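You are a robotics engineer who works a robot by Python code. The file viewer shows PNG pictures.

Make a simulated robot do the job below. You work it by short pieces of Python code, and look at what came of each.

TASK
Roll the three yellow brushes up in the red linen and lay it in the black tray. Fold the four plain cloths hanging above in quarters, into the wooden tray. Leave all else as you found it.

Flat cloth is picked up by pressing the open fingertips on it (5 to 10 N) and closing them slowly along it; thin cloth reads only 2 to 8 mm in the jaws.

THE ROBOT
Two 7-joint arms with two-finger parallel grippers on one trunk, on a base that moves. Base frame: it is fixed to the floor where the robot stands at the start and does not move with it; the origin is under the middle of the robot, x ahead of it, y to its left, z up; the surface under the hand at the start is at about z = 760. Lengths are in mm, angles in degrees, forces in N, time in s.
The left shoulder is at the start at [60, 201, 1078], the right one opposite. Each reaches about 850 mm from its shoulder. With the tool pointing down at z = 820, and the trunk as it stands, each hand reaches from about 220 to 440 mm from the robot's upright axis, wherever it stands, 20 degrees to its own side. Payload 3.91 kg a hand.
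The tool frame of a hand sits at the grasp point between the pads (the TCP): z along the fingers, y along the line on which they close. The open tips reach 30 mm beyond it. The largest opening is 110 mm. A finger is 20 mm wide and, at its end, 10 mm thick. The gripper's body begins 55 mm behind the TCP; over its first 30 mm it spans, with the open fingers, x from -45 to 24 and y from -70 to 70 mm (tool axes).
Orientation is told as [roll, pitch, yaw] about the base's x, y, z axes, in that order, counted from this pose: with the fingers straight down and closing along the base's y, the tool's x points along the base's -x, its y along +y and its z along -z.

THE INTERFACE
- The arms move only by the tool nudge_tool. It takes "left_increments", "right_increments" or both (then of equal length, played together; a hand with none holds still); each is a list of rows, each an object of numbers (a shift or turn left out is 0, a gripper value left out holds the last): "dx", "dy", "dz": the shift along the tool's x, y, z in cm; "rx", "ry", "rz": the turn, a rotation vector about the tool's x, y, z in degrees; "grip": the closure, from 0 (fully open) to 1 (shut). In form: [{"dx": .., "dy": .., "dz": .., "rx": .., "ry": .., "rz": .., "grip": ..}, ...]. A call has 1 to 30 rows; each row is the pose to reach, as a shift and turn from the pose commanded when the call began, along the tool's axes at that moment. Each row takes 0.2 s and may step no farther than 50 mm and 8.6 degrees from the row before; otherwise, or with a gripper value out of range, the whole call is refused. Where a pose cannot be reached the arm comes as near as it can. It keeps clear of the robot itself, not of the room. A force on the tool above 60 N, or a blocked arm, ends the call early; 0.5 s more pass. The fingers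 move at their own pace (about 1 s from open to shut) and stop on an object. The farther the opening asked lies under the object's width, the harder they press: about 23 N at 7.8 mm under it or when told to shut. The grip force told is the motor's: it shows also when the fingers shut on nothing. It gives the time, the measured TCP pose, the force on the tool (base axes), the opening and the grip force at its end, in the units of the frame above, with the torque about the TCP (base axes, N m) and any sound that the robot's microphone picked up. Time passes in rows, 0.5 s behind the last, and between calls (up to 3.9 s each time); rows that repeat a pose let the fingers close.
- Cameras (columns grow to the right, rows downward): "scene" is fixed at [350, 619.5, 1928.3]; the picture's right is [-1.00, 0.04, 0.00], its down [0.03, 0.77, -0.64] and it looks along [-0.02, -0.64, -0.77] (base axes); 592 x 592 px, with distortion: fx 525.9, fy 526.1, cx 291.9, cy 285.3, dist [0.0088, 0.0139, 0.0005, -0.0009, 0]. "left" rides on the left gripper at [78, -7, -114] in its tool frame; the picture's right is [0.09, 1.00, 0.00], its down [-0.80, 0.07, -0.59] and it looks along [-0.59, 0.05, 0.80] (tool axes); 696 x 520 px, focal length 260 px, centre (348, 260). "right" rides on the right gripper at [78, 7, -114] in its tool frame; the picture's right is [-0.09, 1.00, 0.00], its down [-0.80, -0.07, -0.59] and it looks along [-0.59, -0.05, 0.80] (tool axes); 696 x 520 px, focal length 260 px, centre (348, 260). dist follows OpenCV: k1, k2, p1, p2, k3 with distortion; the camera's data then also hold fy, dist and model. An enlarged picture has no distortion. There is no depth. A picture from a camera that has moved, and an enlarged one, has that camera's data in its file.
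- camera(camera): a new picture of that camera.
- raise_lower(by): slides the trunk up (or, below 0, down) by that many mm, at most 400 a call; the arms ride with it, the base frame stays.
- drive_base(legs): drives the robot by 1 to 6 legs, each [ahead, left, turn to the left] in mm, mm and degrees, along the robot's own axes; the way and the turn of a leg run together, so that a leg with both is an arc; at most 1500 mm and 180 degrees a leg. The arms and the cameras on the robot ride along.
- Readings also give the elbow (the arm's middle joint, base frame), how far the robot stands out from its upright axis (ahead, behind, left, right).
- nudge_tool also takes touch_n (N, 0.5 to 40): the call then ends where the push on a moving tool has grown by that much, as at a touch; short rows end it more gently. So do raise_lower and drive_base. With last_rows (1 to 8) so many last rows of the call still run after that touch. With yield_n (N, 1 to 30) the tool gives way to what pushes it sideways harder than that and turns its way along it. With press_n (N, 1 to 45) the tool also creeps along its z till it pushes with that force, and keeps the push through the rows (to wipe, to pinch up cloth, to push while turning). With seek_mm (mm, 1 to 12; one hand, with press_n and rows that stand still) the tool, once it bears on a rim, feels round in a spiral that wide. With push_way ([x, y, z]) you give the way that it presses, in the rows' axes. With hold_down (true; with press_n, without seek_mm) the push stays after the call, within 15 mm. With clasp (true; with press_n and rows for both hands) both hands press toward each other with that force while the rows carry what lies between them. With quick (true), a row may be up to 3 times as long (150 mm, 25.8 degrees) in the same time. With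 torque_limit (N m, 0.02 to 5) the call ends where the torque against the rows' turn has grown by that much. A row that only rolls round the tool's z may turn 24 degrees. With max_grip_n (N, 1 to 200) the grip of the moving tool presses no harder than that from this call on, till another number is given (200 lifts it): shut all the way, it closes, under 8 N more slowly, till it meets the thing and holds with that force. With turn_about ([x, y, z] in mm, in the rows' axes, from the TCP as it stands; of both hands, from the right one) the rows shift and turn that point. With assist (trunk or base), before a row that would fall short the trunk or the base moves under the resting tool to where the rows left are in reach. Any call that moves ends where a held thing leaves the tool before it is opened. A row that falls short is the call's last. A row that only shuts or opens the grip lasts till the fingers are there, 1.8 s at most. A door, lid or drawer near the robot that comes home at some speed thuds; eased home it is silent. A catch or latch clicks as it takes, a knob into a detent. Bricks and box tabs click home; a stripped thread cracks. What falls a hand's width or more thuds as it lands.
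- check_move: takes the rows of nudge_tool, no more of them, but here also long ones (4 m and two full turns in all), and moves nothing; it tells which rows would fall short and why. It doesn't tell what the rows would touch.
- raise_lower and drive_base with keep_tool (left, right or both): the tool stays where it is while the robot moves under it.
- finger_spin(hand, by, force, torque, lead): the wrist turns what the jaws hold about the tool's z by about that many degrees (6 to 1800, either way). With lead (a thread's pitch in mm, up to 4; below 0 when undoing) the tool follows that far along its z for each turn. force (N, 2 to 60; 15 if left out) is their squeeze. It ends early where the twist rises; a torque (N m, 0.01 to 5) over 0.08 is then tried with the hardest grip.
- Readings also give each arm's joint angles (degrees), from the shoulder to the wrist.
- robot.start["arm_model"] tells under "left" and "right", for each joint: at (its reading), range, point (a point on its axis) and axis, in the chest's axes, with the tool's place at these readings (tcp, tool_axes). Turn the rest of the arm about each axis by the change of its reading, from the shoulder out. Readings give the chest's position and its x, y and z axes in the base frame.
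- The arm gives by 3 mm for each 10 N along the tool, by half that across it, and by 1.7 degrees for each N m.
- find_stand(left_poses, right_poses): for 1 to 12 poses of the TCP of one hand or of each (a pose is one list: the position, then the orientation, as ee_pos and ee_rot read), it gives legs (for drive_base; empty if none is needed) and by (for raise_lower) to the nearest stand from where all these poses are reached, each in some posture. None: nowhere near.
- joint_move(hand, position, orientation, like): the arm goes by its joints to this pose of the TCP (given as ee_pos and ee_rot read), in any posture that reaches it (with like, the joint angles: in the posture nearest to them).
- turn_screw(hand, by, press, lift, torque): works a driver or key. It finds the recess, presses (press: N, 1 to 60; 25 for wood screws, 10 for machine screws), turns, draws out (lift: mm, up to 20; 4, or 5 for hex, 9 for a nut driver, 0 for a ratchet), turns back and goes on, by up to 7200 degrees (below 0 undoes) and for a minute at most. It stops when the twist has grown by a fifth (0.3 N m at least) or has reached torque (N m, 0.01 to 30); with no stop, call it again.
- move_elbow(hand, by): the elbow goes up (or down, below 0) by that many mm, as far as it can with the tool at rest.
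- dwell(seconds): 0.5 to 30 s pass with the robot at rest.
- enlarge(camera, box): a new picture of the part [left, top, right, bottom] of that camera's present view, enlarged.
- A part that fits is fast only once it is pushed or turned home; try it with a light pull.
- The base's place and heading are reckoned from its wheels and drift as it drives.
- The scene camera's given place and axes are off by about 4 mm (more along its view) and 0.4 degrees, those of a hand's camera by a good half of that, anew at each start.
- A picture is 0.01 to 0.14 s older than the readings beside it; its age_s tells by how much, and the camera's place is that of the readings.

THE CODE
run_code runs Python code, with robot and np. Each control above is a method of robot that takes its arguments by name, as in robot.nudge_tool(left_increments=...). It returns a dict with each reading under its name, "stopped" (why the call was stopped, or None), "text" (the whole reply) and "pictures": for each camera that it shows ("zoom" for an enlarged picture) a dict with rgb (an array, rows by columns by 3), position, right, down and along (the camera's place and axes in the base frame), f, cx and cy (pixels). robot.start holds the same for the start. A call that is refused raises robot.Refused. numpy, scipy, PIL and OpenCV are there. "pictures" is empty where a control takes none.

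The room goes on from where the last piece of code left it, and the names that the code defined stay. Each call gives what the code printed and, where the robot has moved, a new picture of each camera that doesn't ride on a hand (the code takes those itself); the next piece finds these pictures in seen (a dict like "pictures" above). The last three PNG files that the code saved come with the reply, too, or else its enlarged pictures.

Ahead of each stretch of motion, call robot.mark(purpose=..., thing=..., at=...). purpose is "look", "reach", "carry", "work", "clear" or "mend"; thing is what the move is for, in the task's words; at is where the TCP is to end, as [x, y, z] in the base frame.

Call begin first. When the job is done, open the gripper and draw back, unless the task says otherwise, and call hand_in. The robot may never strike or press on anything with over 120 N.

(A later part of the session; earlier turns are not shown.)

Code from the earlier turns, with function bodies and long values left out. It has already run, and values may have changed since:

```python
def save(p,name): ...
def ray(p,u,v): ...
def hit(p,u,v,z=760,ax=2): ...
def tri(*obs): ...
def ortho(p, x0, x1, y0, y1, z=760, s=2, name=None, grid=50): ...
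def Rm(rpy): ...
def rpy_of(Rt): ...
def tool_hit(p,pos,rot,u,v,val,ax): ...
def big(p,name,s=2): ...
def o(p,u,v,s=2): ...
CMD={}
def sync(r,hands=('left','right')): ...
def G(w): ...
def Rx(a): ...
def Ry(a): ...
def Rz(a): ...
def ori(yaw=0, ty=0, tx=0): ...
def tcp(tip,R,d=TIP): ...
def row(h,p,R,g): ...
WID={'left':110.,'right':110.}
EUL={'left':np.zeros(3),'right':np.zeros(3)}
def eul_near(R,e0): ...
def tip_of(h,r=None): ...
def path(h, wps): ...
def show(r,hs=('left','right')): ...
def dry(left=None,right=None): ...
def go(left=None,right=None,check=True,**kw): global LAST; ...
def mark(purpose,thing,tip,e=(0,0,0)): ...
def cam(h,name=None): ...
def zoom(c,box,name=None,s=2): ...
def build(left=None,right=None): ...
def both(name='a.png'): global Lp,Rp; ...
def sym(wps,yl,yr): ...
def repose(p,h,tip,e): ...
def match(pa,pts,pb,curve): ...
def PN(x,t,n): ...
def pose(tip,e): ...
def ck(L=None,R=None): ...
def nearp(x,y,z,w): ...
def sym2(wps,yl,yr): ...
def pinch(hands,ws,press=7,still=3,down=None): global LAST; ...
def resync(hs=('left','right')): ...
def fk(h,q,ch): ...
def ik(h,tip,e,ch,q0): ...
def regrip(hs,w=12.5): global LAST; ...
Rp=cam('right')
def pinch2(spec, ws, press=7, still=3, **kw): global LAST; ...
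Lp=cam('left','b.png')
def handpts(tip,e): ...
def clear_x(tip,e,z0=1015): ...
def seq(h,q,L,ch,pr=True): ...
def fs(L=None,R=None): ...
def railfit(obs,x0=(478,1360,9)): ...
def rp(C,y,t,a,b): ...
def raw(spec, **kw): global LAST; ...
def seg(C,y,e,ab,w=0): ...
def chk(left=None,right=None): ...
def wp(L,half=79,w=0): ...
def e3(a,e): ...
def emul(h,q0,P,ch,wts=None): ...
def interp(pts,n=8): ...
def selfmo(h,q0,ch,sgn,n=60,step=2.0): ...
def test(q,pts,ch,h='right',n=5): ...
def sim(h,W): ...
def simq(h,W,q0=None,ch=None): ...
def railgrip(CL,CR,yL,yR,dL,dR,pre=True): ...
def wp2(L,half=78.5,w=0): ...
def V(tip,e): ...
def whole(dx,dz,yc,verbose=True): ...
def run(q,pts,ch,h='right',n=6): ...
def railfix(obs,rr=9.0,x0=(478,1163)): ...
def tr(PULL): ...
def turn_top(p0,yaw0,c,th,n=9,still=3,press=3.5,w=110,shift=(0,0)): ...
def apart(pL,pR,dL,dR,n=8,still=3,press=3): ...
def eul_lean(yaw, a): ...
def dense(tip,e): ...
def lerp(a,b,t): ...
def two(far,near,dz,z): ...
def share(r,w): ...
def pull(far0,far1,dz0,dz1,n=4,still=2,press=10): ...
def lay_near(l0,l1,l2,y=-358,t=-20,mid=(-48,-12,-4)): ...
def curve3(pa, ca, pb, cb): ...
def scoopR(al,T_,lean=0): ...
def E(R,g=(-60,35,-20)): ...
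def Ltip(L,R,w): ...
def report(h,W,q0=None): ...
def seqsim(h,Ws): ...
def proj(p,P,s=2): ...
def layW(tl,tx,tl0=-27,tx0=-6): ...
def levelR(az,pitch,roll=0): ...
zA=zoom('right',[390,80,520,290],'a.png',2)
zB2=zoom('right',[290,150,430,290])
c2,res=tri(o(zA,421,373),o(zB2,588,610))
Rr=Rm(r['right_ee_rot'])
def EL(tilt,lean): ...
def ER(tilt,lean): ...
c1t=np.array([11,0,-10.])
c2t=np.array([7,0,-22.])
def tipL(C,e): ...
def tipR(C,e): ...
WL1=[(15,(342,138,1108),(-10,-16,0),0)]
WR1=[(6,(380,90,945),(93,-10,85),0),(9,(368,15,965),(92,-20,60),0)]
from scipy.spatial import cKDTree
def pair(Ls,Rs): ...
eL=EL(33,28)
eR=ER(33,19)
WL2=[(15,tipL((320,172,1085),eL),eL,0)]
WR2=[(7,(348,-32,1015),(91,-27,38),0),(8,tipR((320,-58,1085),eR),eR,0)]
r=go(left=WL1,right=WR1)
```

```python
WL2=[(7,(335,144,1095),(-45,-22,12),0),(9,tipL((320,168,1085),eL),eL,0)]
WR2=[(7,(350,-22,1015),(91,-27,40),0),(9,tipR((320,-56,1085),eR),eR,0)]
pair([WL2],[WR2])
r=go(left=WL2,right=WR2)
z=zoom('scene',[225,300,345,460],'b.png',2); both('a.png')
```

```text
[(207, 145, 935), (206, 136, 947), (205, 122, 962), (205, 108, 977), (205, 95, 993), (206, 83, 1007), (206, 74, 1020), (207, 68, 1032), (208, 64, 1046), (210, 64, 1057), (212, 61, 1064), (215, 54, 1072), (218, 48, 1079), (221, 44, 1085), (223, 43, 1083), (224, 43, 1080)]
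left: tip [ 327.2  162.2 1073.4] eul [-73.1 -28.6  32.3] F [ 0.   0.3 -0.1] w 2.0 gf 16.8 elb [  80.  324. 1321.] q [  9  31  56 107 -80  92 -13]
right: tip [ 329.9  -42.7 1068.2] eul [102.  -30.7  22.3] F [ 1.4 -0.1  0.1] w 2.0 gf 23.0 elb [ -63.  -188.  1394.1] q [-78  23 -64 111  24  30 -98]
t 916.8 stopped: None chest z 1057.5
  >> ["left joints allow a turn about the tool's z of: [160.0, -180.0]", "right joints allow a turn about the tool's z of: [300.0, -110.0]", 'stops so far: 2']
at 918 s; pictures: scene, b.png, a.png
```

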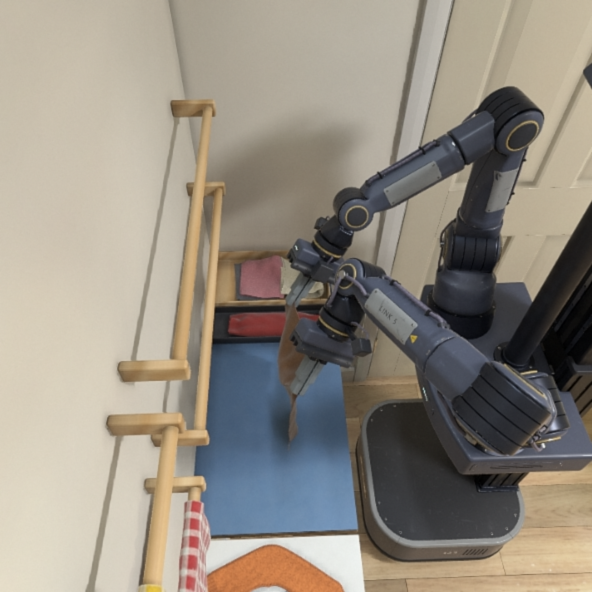

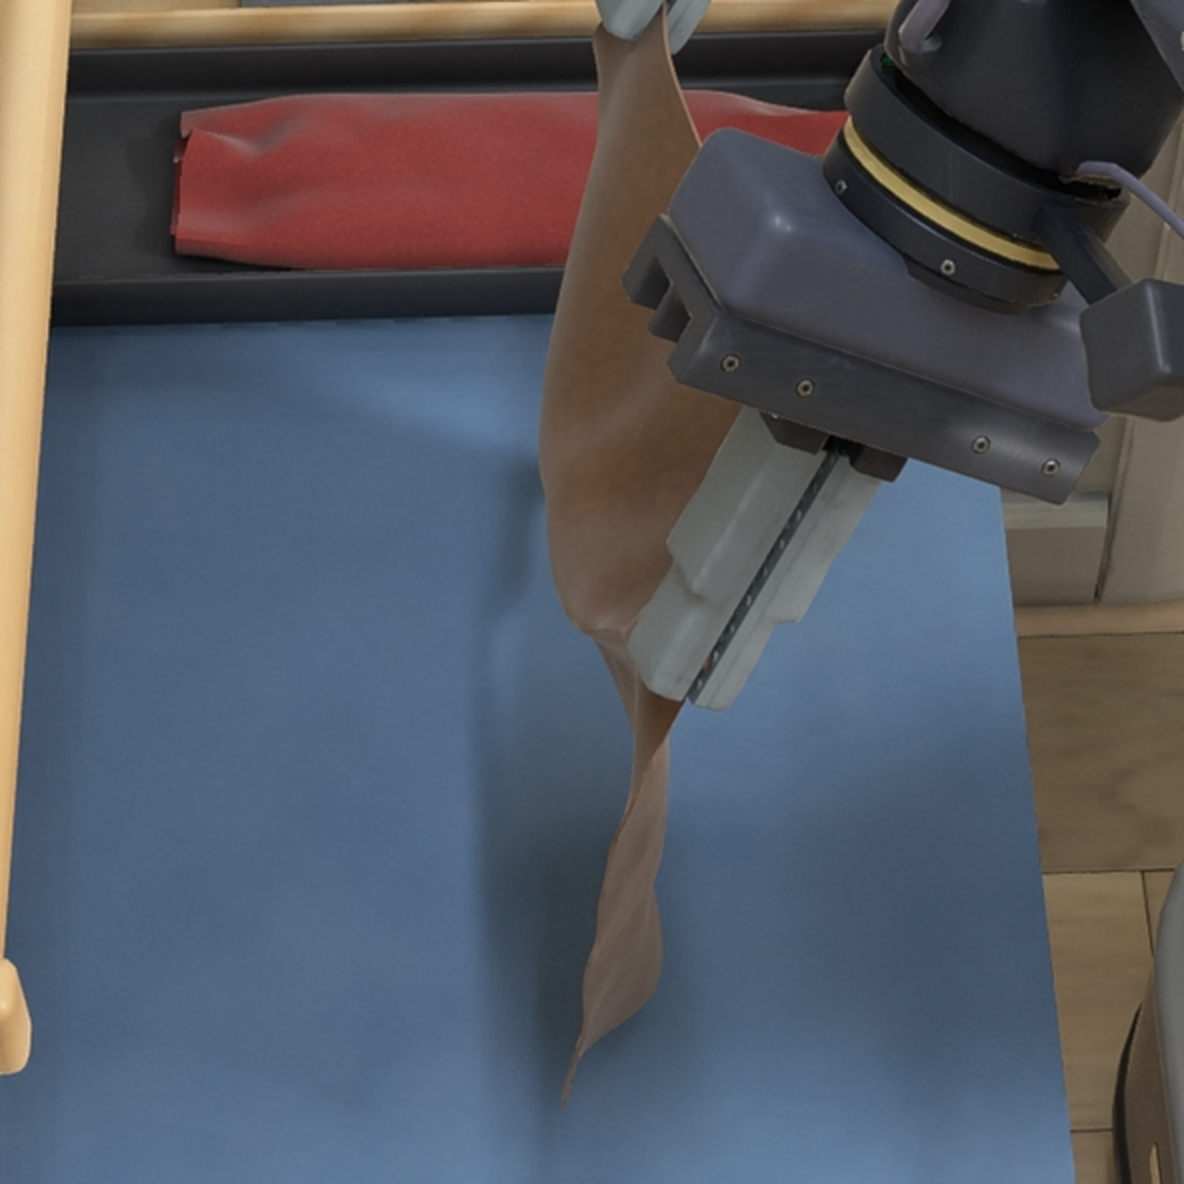

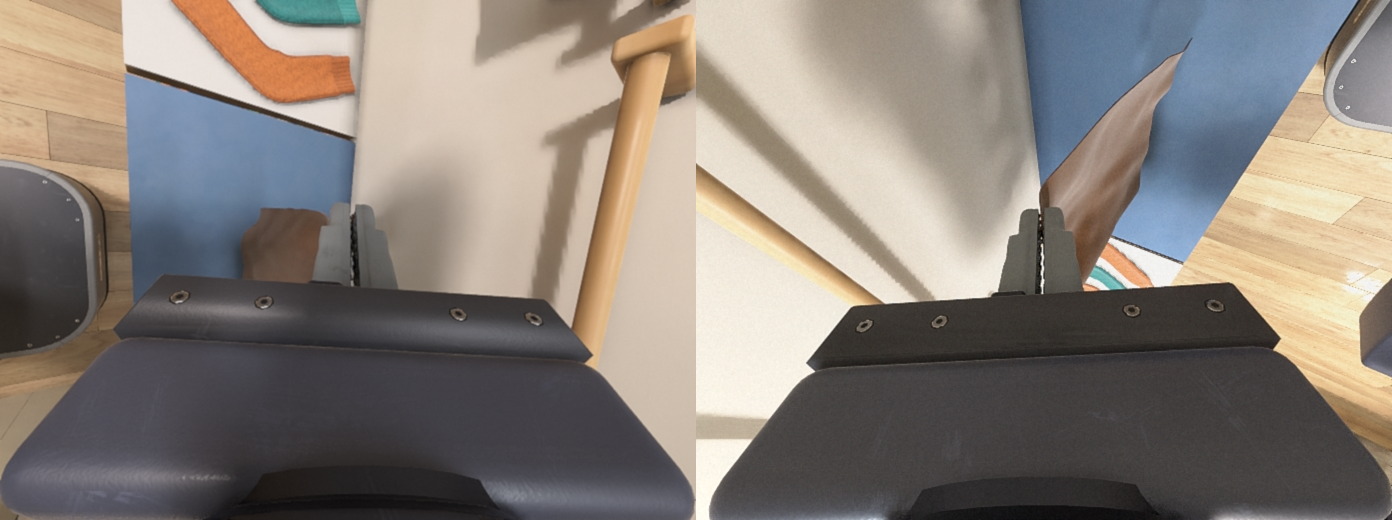

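```python
zl=zoom('left',[220,170,400,300],'a.png',2); zr=zoom('right',[300,20,560,300],'b.png',2); z=zoom('scene',[255,350,325,450],'c.png',2)
print(tip_of('left',r)+Rm(r['left_ee_rot'])@c1t,tip_of('right',r)+Rm(r['right_ee_rot'])@c2t)
```

```text
[ 319.6  167.2 1085.2] [ 319.9  -56.5 1083.8]
at 919 s; pictures: a.png, b.png, c.png
```

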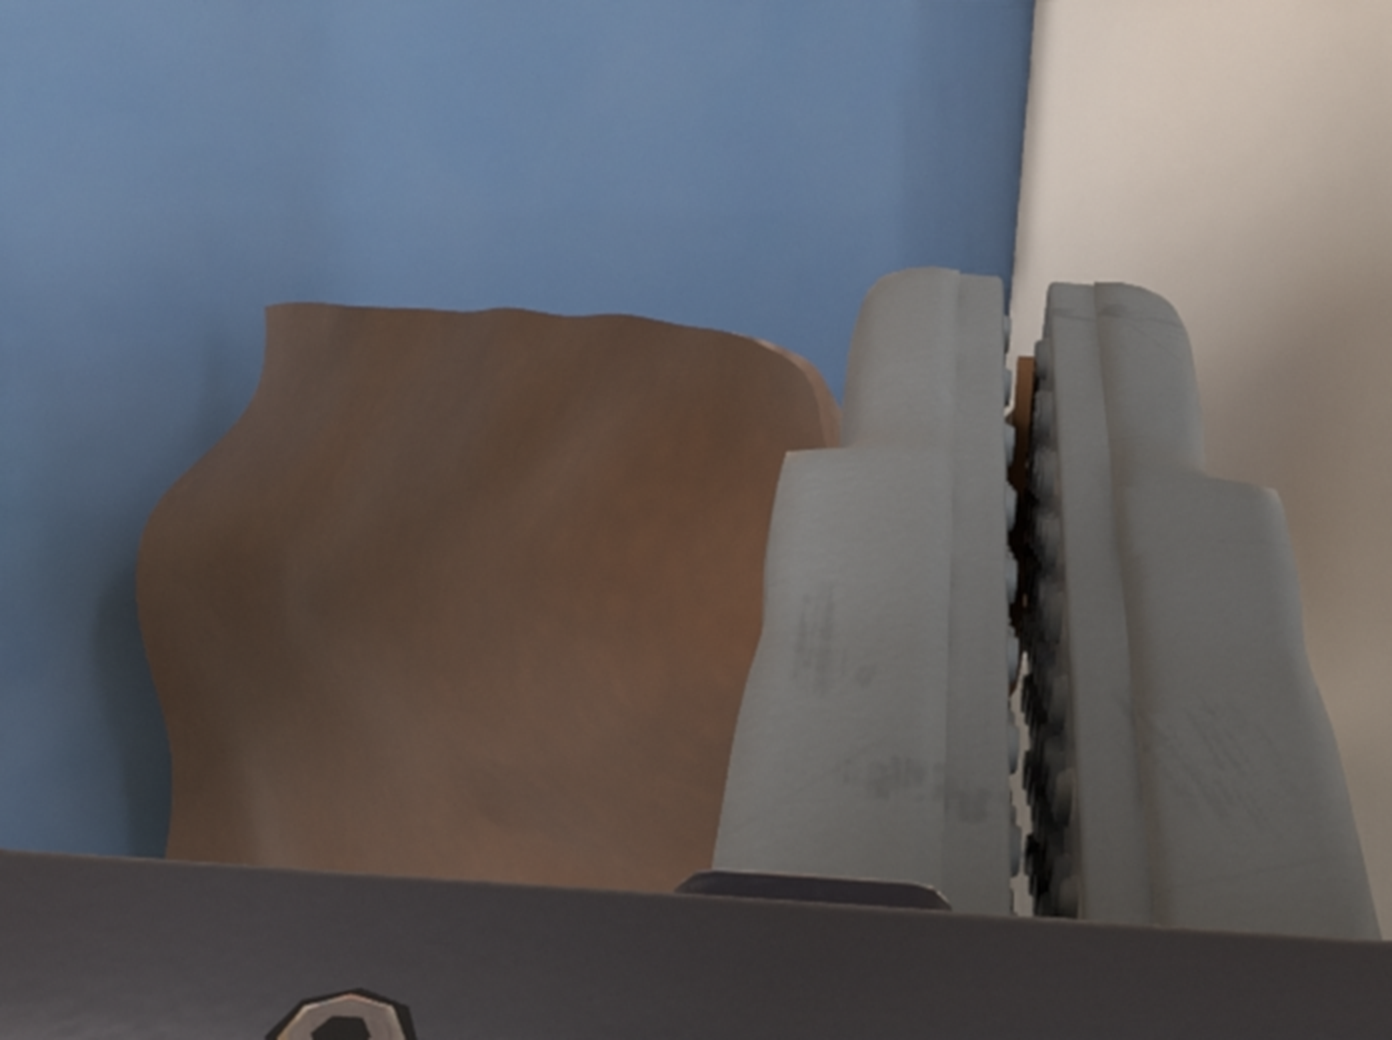

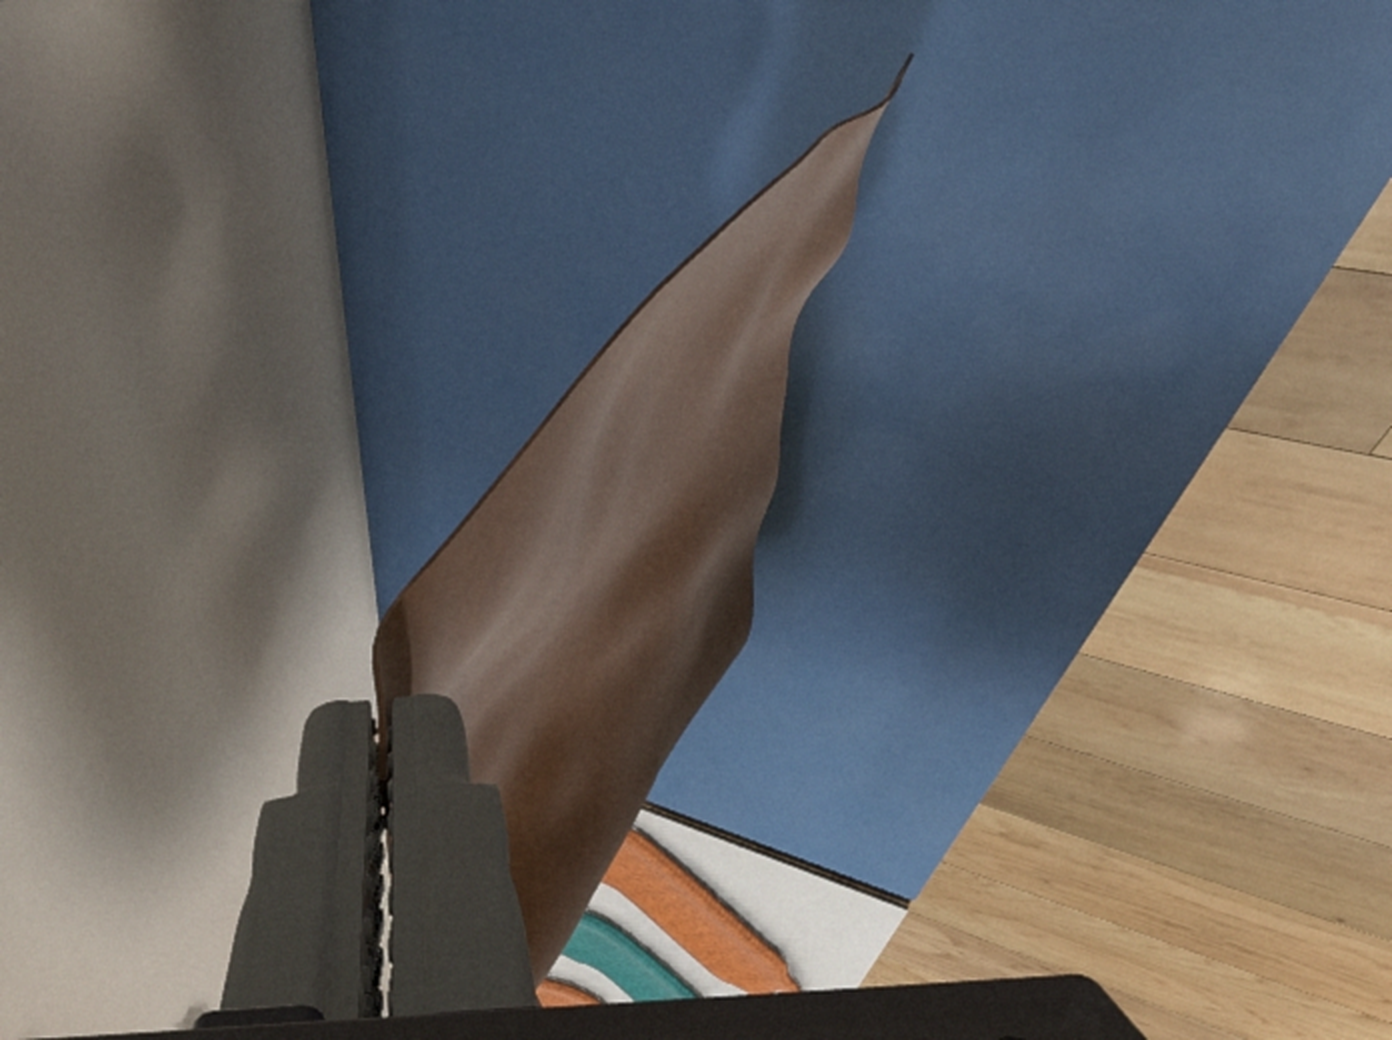

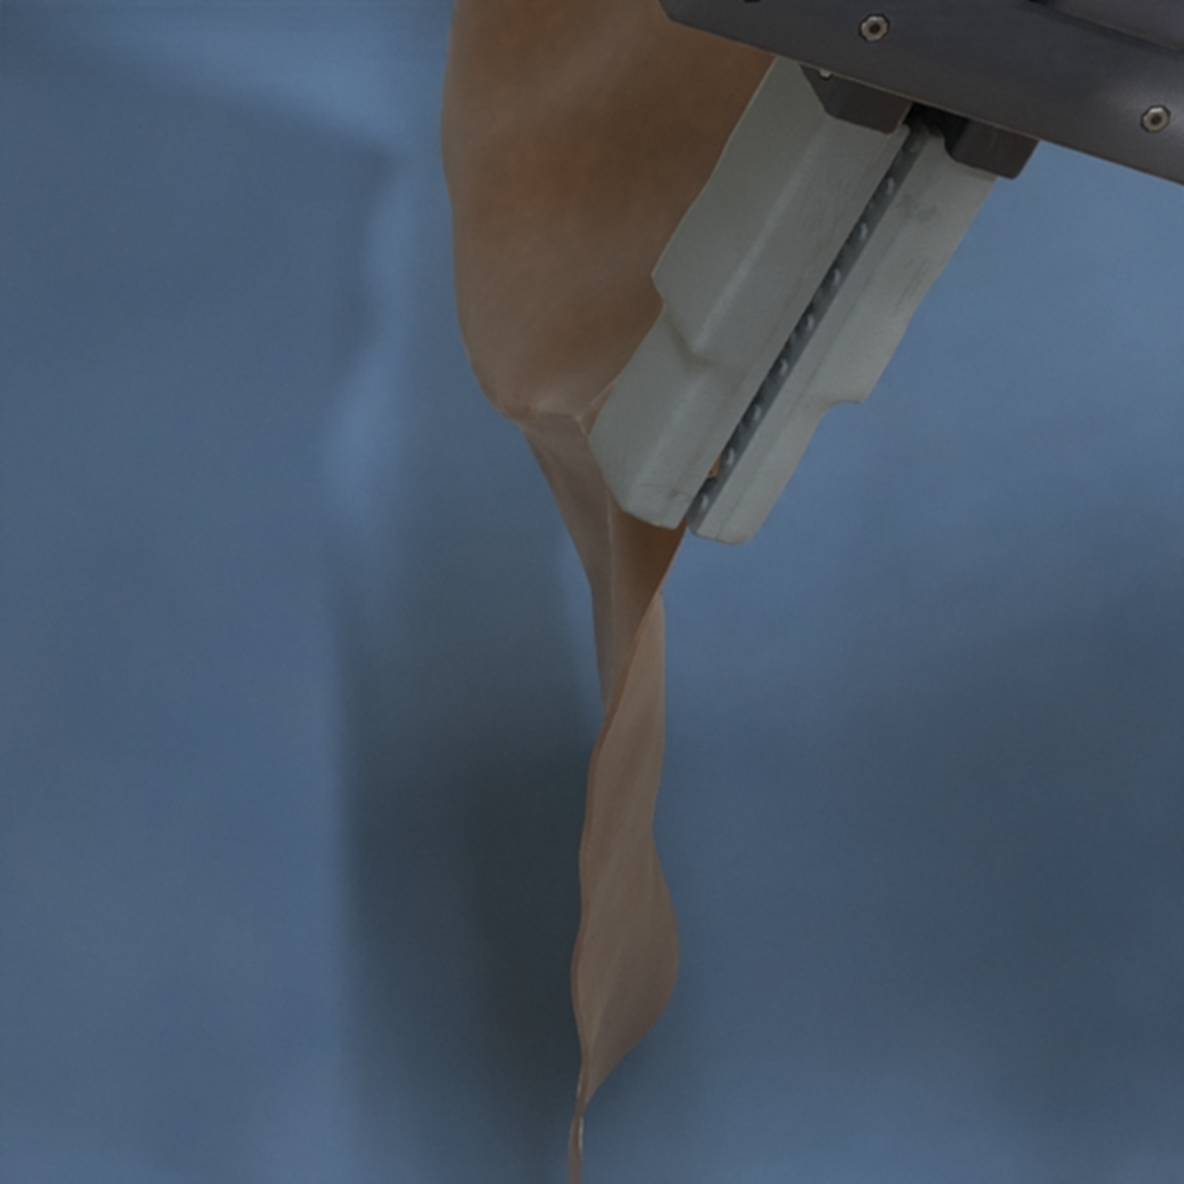

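```python
def hold2(L,yc=56):
    # rows, x, z, D, tilt, leanL, leanR
    WL=[(n,tipL((x,yc+D/2,z),EL(t,a)),EL(t,a),0) for n,x,z,D,t,a,b in L]
    WR=[(n,tipR((x,yc-D/2,z),ER(t,b)),ER(t,b),0) for n,x,z,D,t,a,b in L]
    return WL,WR
A=hold2([(7,280,1044,236,30,33,19),(4,305,1021,238,28,34,19),(4,345,986,238,26,34,19),(5,395,936,238,26,34,19),(6,435,895,238,28,34,19)])
B=hold2([(5,395,880,238,33,34,19),(4,350,848,238,38,34,19),(4,318,810,238,42,33,19),(4,300,785,239,45,32,19)])
seqsim('left',[A[0],B[0]]); seqsim('right',[A[1],B[1]]); pair([A[0],B[0]],[A[1],B[1]]); dry(*A)
for W in (B[0],B[1]):
    P=handpts(W[-1][1],W[-1][2]); print(np.array(W[-1][1]),P.reshape(-1,8,3)[:,:,2].min(1), P[:,1].min())
```

```text
left end [442 171 882 -73 -23  37   0] elb [ 207  279 1195] y 279..324 q [   5   63   37   88 -100   85  -11] dqmax 2.0 clearx 450
left end [310 171 775 -62 -37  41   0] elb [ 232  262 1133] y 261..285 q [   6   74   26  118 -125   94   40] dqmax 4.0 clearx 444
right end [444 -49 879 100 -26  21   0] elb [ 135 -168 1306] y -200..-162 q [ -27   49  -25   95   49   17 -129] dqmax 4.0 clearx 450
right end [313 -50 772 108 -42  26   0] elb [ 203 -338 1154] y -337..-173 q [  18   66   24  127    9  -53 -130] dqmax 8.0 clearx 444
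[(225, 44, 1076), (227, 45, 1071), (229, 45, 1064), (231, 44, 1057), (233, 42, 1050), (235, 41, 1043), (236, 40, 1037), (237, 39, 1032), (237, 38, 1027), (238, 38, 1021), (238, 37, 1015), (238, 37, 1008), (238, 37, 1001), (238, 37, 992), (238, 37, 983), (238, 37, 973), (238, 37, 963), (238, 37, 952), (238, 37, 942), (238, 37, 933), (238, 37, 924), (238, 37, 915), (238, 37, 906), (238, 37, 899), (238, 37, 893), (238, 37, 889)]
[(238, 37, 888), (238, 37, 884), (238, 37, 879), (238, 37, 874), (238, 37, 868), (238, 37, 860), (238, 37, 850), (238, 37, 840), (238, 37, 829), (238, 38, 819), (238, 39, 807), (238, 40, 797), (238, 41, 787), (238, 43, 778), (238, 44, 770), (239, 45, 763), (239, 46, 759)]
check: every row is in reach
[310.1 171.5 774.9] [780.1 759.5 849.5 838. ] -16.764893470734847
[313.1 -49.7 771.9] [807.7 773.7 808.2 854.9] -207.6005445431328
at 919 s; pictures: scene
```

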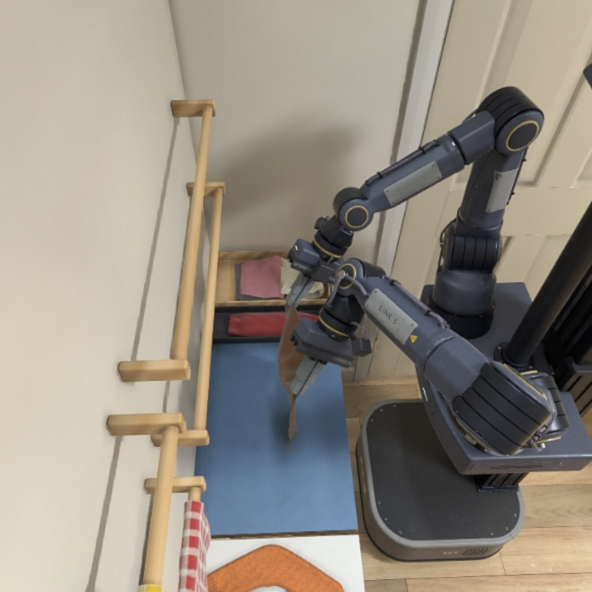

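```python
mark('work','brown cloth',A[0][-1][1],A[0][-1][2])
r=go(*A)
z=zoom('scene',[220,335,330,460],'b.png',2); both('a.png')
```

```text
left: tip [441.9 171.5 882.6] eul [-73.3 -22.9  37.5] F [-0.1  0.3 -0.1] w 2.0 gf 17.2 elb [ 207.  282. 1194.] q [   6   62   38   88 -101   86  -11]
right: tip [443.2 -49.9 877.3] eul [ 99.7 -26.2  21.1] F [ 1.3 -0.2  0.5] w 2.0 gf 22.7 elb [ 133. -168. 1308.] q [ -28   49  -25   96   49   17 -129]
t 924.8 stopped: None chest z 1057.7
  >> ["left joints allow a turn about the tool's z of: [160.0, -190.0]", "right joints allow a turn about the tool's z of: [320.0, -140.0]", 'stops so far: 2']
at 925 s; pictures: scene, b.png, a.png
```

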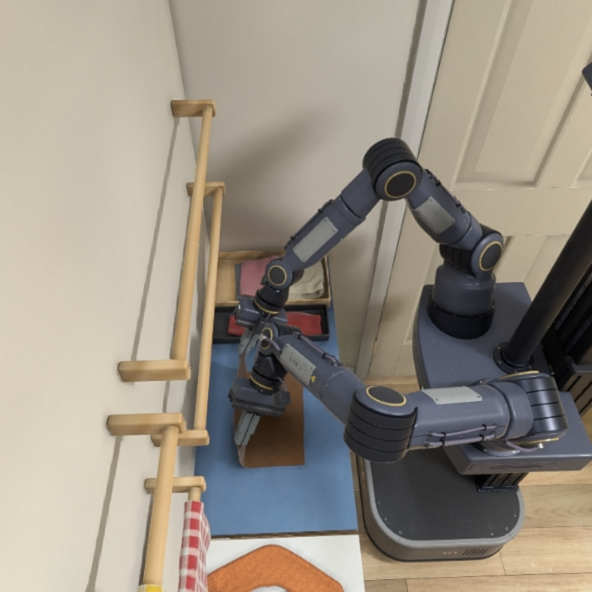

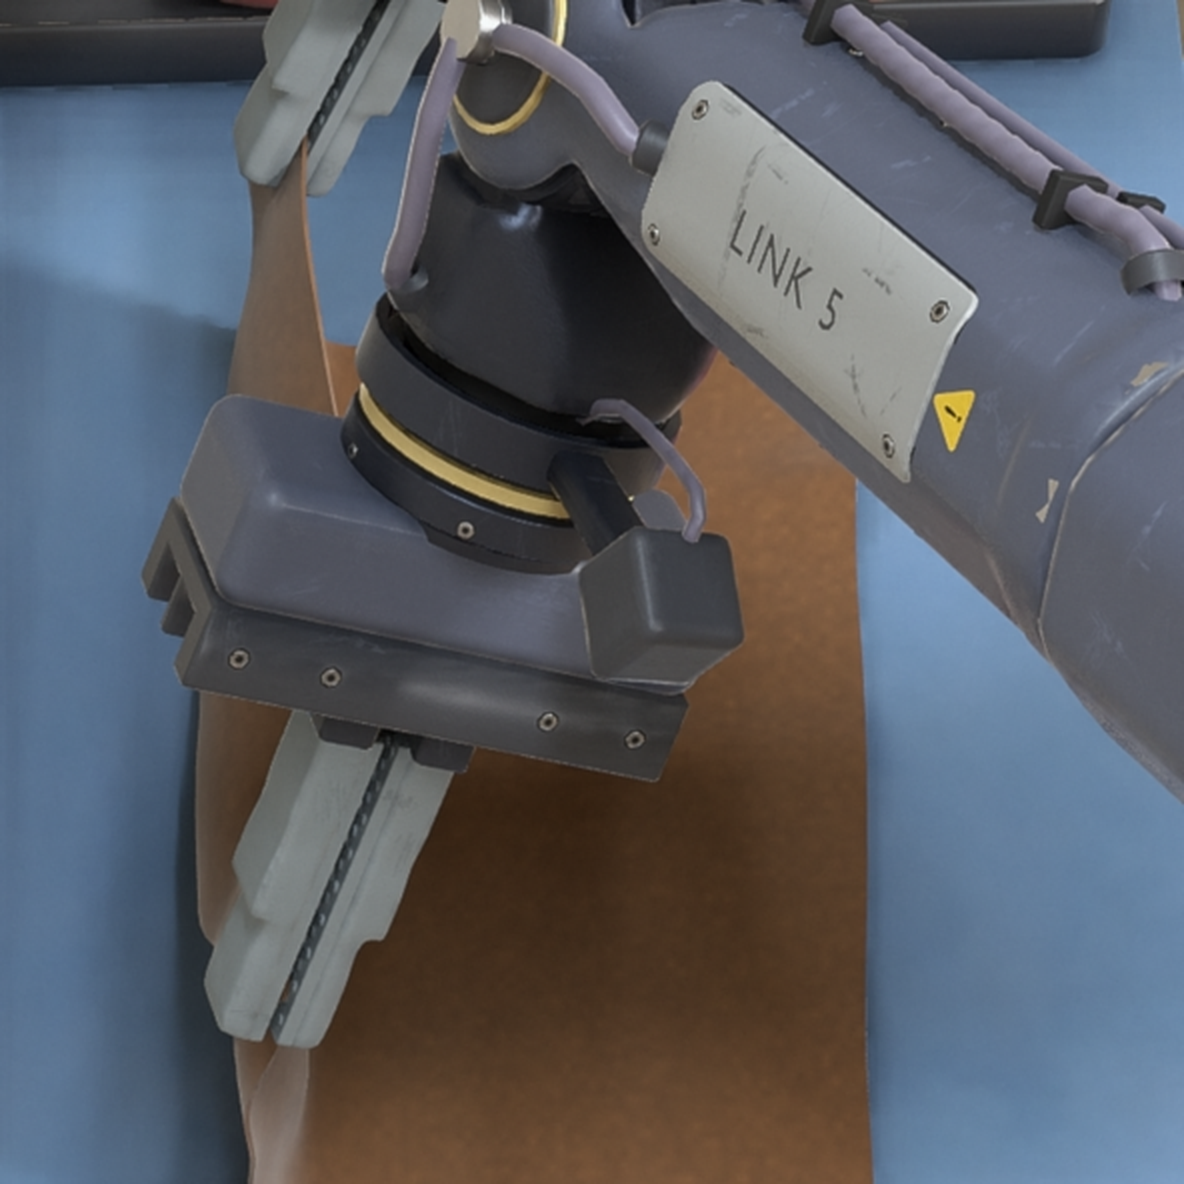

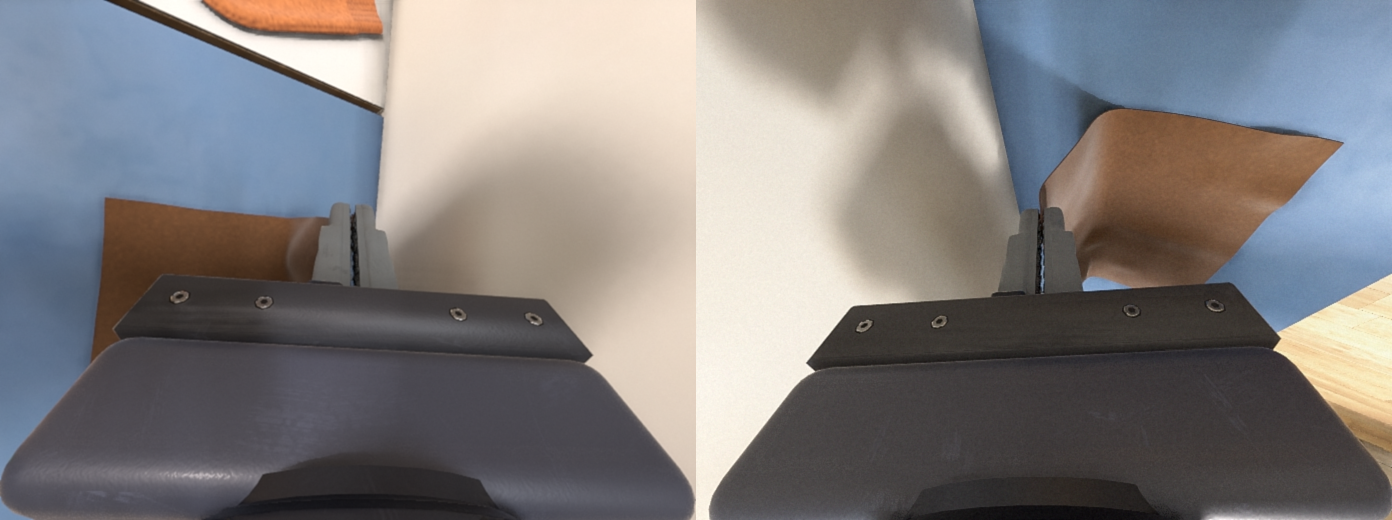

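```python
zl=zoom('left',[80,170,360,380],'a.png',2); zr=zoom('right',[400,90,680,300],'b.png',2)
print('C4',hit(Lp,105,197.5,762),'edge',hit(Lp,91,360,762),'side',hit(Lp,260,215,762))
print('C3',hit(Rp,1344-696,142,762),'edge',hit(Rp,1212-696,280,762),'side',hit(Rp,1180-696,115,762))
print('scene',hit(seen['scene'],304.5,464.3,762))
```

```text
C4 [302.5 180.  762. ] edge [298.   57.9 762. ] side [414.1 181.8 762. ]
C3 [295.3 -66.3 762. ] edge [299.2 102.8 762. ] side [389.9 -68.5 762. ]
scene [304.9 174.1 762. ]
at 925 s; pictures: a.png, b.png
```

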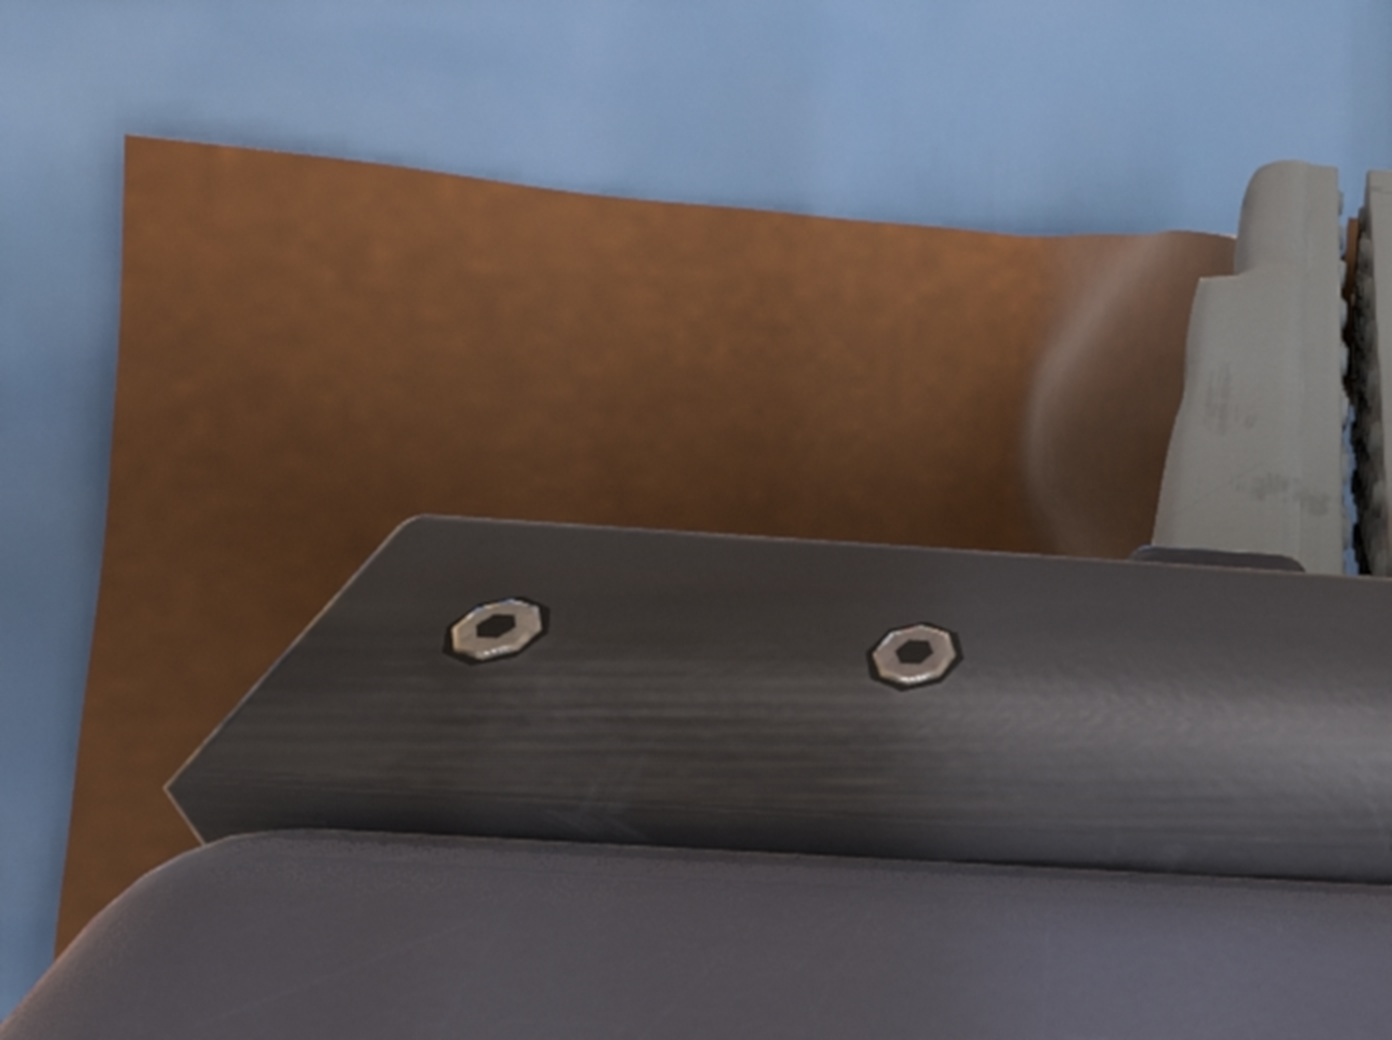

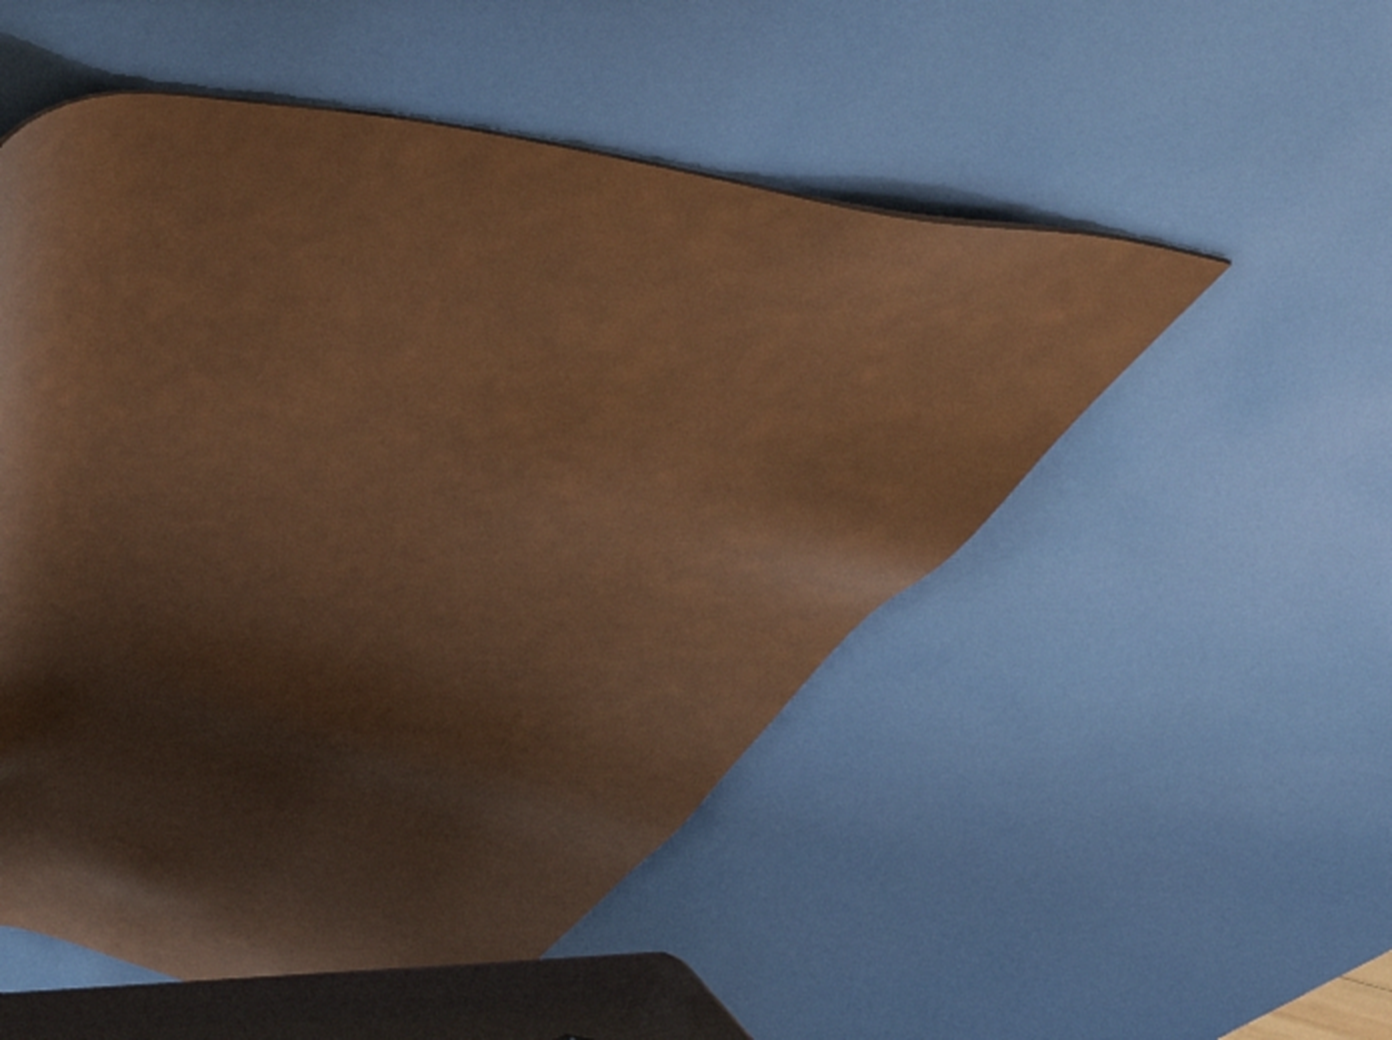

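```python
def hold3(L,yc=57,sk=3.6):
    WL=[(n,tipL((x+sk*k,yc+D/2,z-2*k),EL(t,a)),EL(t,a),0) for n,x,z,D,t,a,b,k in L]
    WR=[(n,tipR((x-sk*k,yc-D/2,z+1*k),ER(t,b)),ER(t,b),0) for n,x,z,D,t,a,b,k in L]
    return WL,WR
B=hold3([(5,392,884,239,30,34,18,.4),(4,352,854,240,32,33,17,.7),(4,325,817,241,33,31,16,1),(5,312,788,242,33,30,15,1)])
pair([B[0]],[B[1]]); sim('left',B[0]); report('right',B[1]); dry(*B)
for W in (B[0],B[1]):
    P=handpts(W[-1][1],W[-1][2]); print(np.array(W[-1][1]),P.reshape(-1,8,3)[:,:,2].min(1), P[:,1].min())
```

```text
[(238, 37, 888), (238, 36, 886), (239, 36, 883), (239, 36, 879), (239, 35, 875), (239, 35, 869), (239, 36, 861), (240, 37, 852), (240, 37, 843), (240, 39, 834), (241, 40, 824), (241, 42, 815), (241, 43, 807), (241, 44, 799), (242, 45, 792), (242, 46, 786), (242, 46, 781), (242, 47, 779)]
left elb y 282..293 x<=222 z>=1148 end [ 222.  292. 1148.] qend [  10   70   31  114 -117   85   22] qmin [   6   61   31   89 -117   85  -10] qmax [  10   70   38  114 -101   87   22]
[438 -49 878 100 -27  21   0] elb [ 133 -172 1309] wr [ 333 -125 1074] q [ -27   48  -24   97   49   16 -130] hand ymin -206 xmax 465
[430 -49 877 100 -27  21   0] elb [ 131 -177 1312] wr [ 323 -125 1072] q [ -27   47  -22   99   50   13 -131] hand ymin -206 xmax 456
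[420 -49 874 100 -27  21   0] elb [ 129 -185 1314] wr [ 312 -124 1069] q [ -26   46  -20  102   51   10 -133] hand ymin -205 xmax 445
[410 -49 871 100 -28  21   0] elb [ 128 -195 1316] wr [ 300 -123 1066] q [ -24   45  -17  105   52    7 -135] hand ymin -205 xmax 434
[400 -49 868 100 -28  21   0] elb [ 128 -206 1316] wr [ 288 -122 1062] q [ -21   44  -13  107   52    3 -137] hand ymin -204 xmax 423
[390 -49 863 100 -29  20   0] elb [ 131 -222 1313] wr [ 276 -121 1056] q [ -18   43   -7  110   52   -1 -139] hand ymin -204 xmax 412
[379 -49 856 100 -29  20   0] elb [ 136 -240 1306] wr [ 264 -120 1048] q [ -12   43   -1  112   50   -7 -139] hand ymin -203 xmax 401
[369 -50 847 100 -30  20   0] elb [ 143 -257 1297] wr [ 251 -119 1038] q [  -8   44    5  115   47  -12 -139] hand ymin -203 xmax 389
[360 -50 839 100 -30  20   0] elb [ 149 -267 1288] wr [ 240 -119 1029] q [  -4   45    9  117   44  -16 -137] hand ymin -202 xmax 379
[351 -50 830 100 -31  20   0] elb [ 155 -275 1279] wr [ 231 -118 1020] q [  -2   47   12  118   41  -20 -135] hand ymin -202 xmax 370
[344 -50 820 100 -31  19   0] elb [ 162 -281 1268] wr [ 222 -117 1009] q [   0   48   14  120   38  -23 -134] hand ymin -202 xmax 362
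[337 -51 810 100 -31  19   0] elb [ 169 -285 1259] wr [ 214 -116 1000] q [   2   50   15  121   35  -26 -132] hand ymin -201 xmax 354
[332 -51 802 100 -32  19   0] elb [ 175 -286 1250] wr [ 209 -116  991] q [   3   52   16  121   34  -29 -131] hand ymin -201 xmax 349
[328 -51 794 100 -32  19   0] elb [ 180 -287 1243] wr [ 205 -115  984] q [   3   53   16  122   32  -30 -131] hand ymin -200 xmax 345
[325 -51 787 100 -32  18   0] elb [ 184 -288 1236] wr [ 201 -114  977] q [   4   55   17  122   31  -32 -130] hand ymin -200 xmax 342
[322 -51 780 100 -32  18   0] elb [ 189 -288 1229] wr [ 198 -113  970] q [   4   56   17  122   30  -34 -130] hand ymin -200 xmax 339
[320 -51 775 100 -32  18   0] elb [ 192 -288 1224] wr [ 196 -113  966] q [   5   57   17  122   29  -35 -129] hand ymin -199 xmax 337
[319 -52 773 100 -32  18   0] elb [ 193 -288 1221] wr [ 195 -112  963] q [   5   57   17  122   29  -35 -129] hand ymin -199 xmax 336
check: every row is in reach
[323.3 173.5 774.1] [790.5 778.9 871.2 866.8] -7.229430620265106
[319.  -51.5 772.7] [823.9 798.2 831.9 890.8] -199.5541241819091
at 925 s; pictures: scene
```

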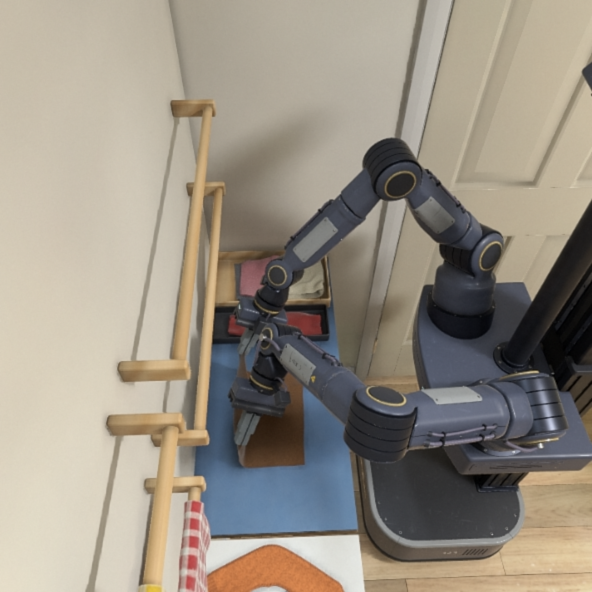

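```python
mark('work','brown cloth',B[0][-1][1],B[0][-1][2])
r=go(*B)
z=zoom('scene',[225,345,335,475],'b.png',2); both('a.png')
```

```text
left: tip [322.7 173.2 774.8] eul [-71.6 -28.1  34.8] F [0.  0.2 0.4] w 2.0 gf 17.2 elb [ 221.  291. 1150.] q [  10   69   31  115 -116   86   23]
right: tip [318.8 -52.9 772.2] eul [100.  -31.6  17.7] F [ 1.9 -0.3  2.5] w 2.0 gf 22.7 elb [ 189.9 -285.  1225. ] q [   4   57   16  123   28  -34 -128]
t 929.1 stopped: None chest z 1056.6
  >> ["left joints allow a turn about the tool's z of: [200.0, -170.0]", "right joints allow a turn about the tool's z of: [360.0, -180.0]", 'stops so far: 2']
at 929 s; pictures: scene, b.png, a.png
```

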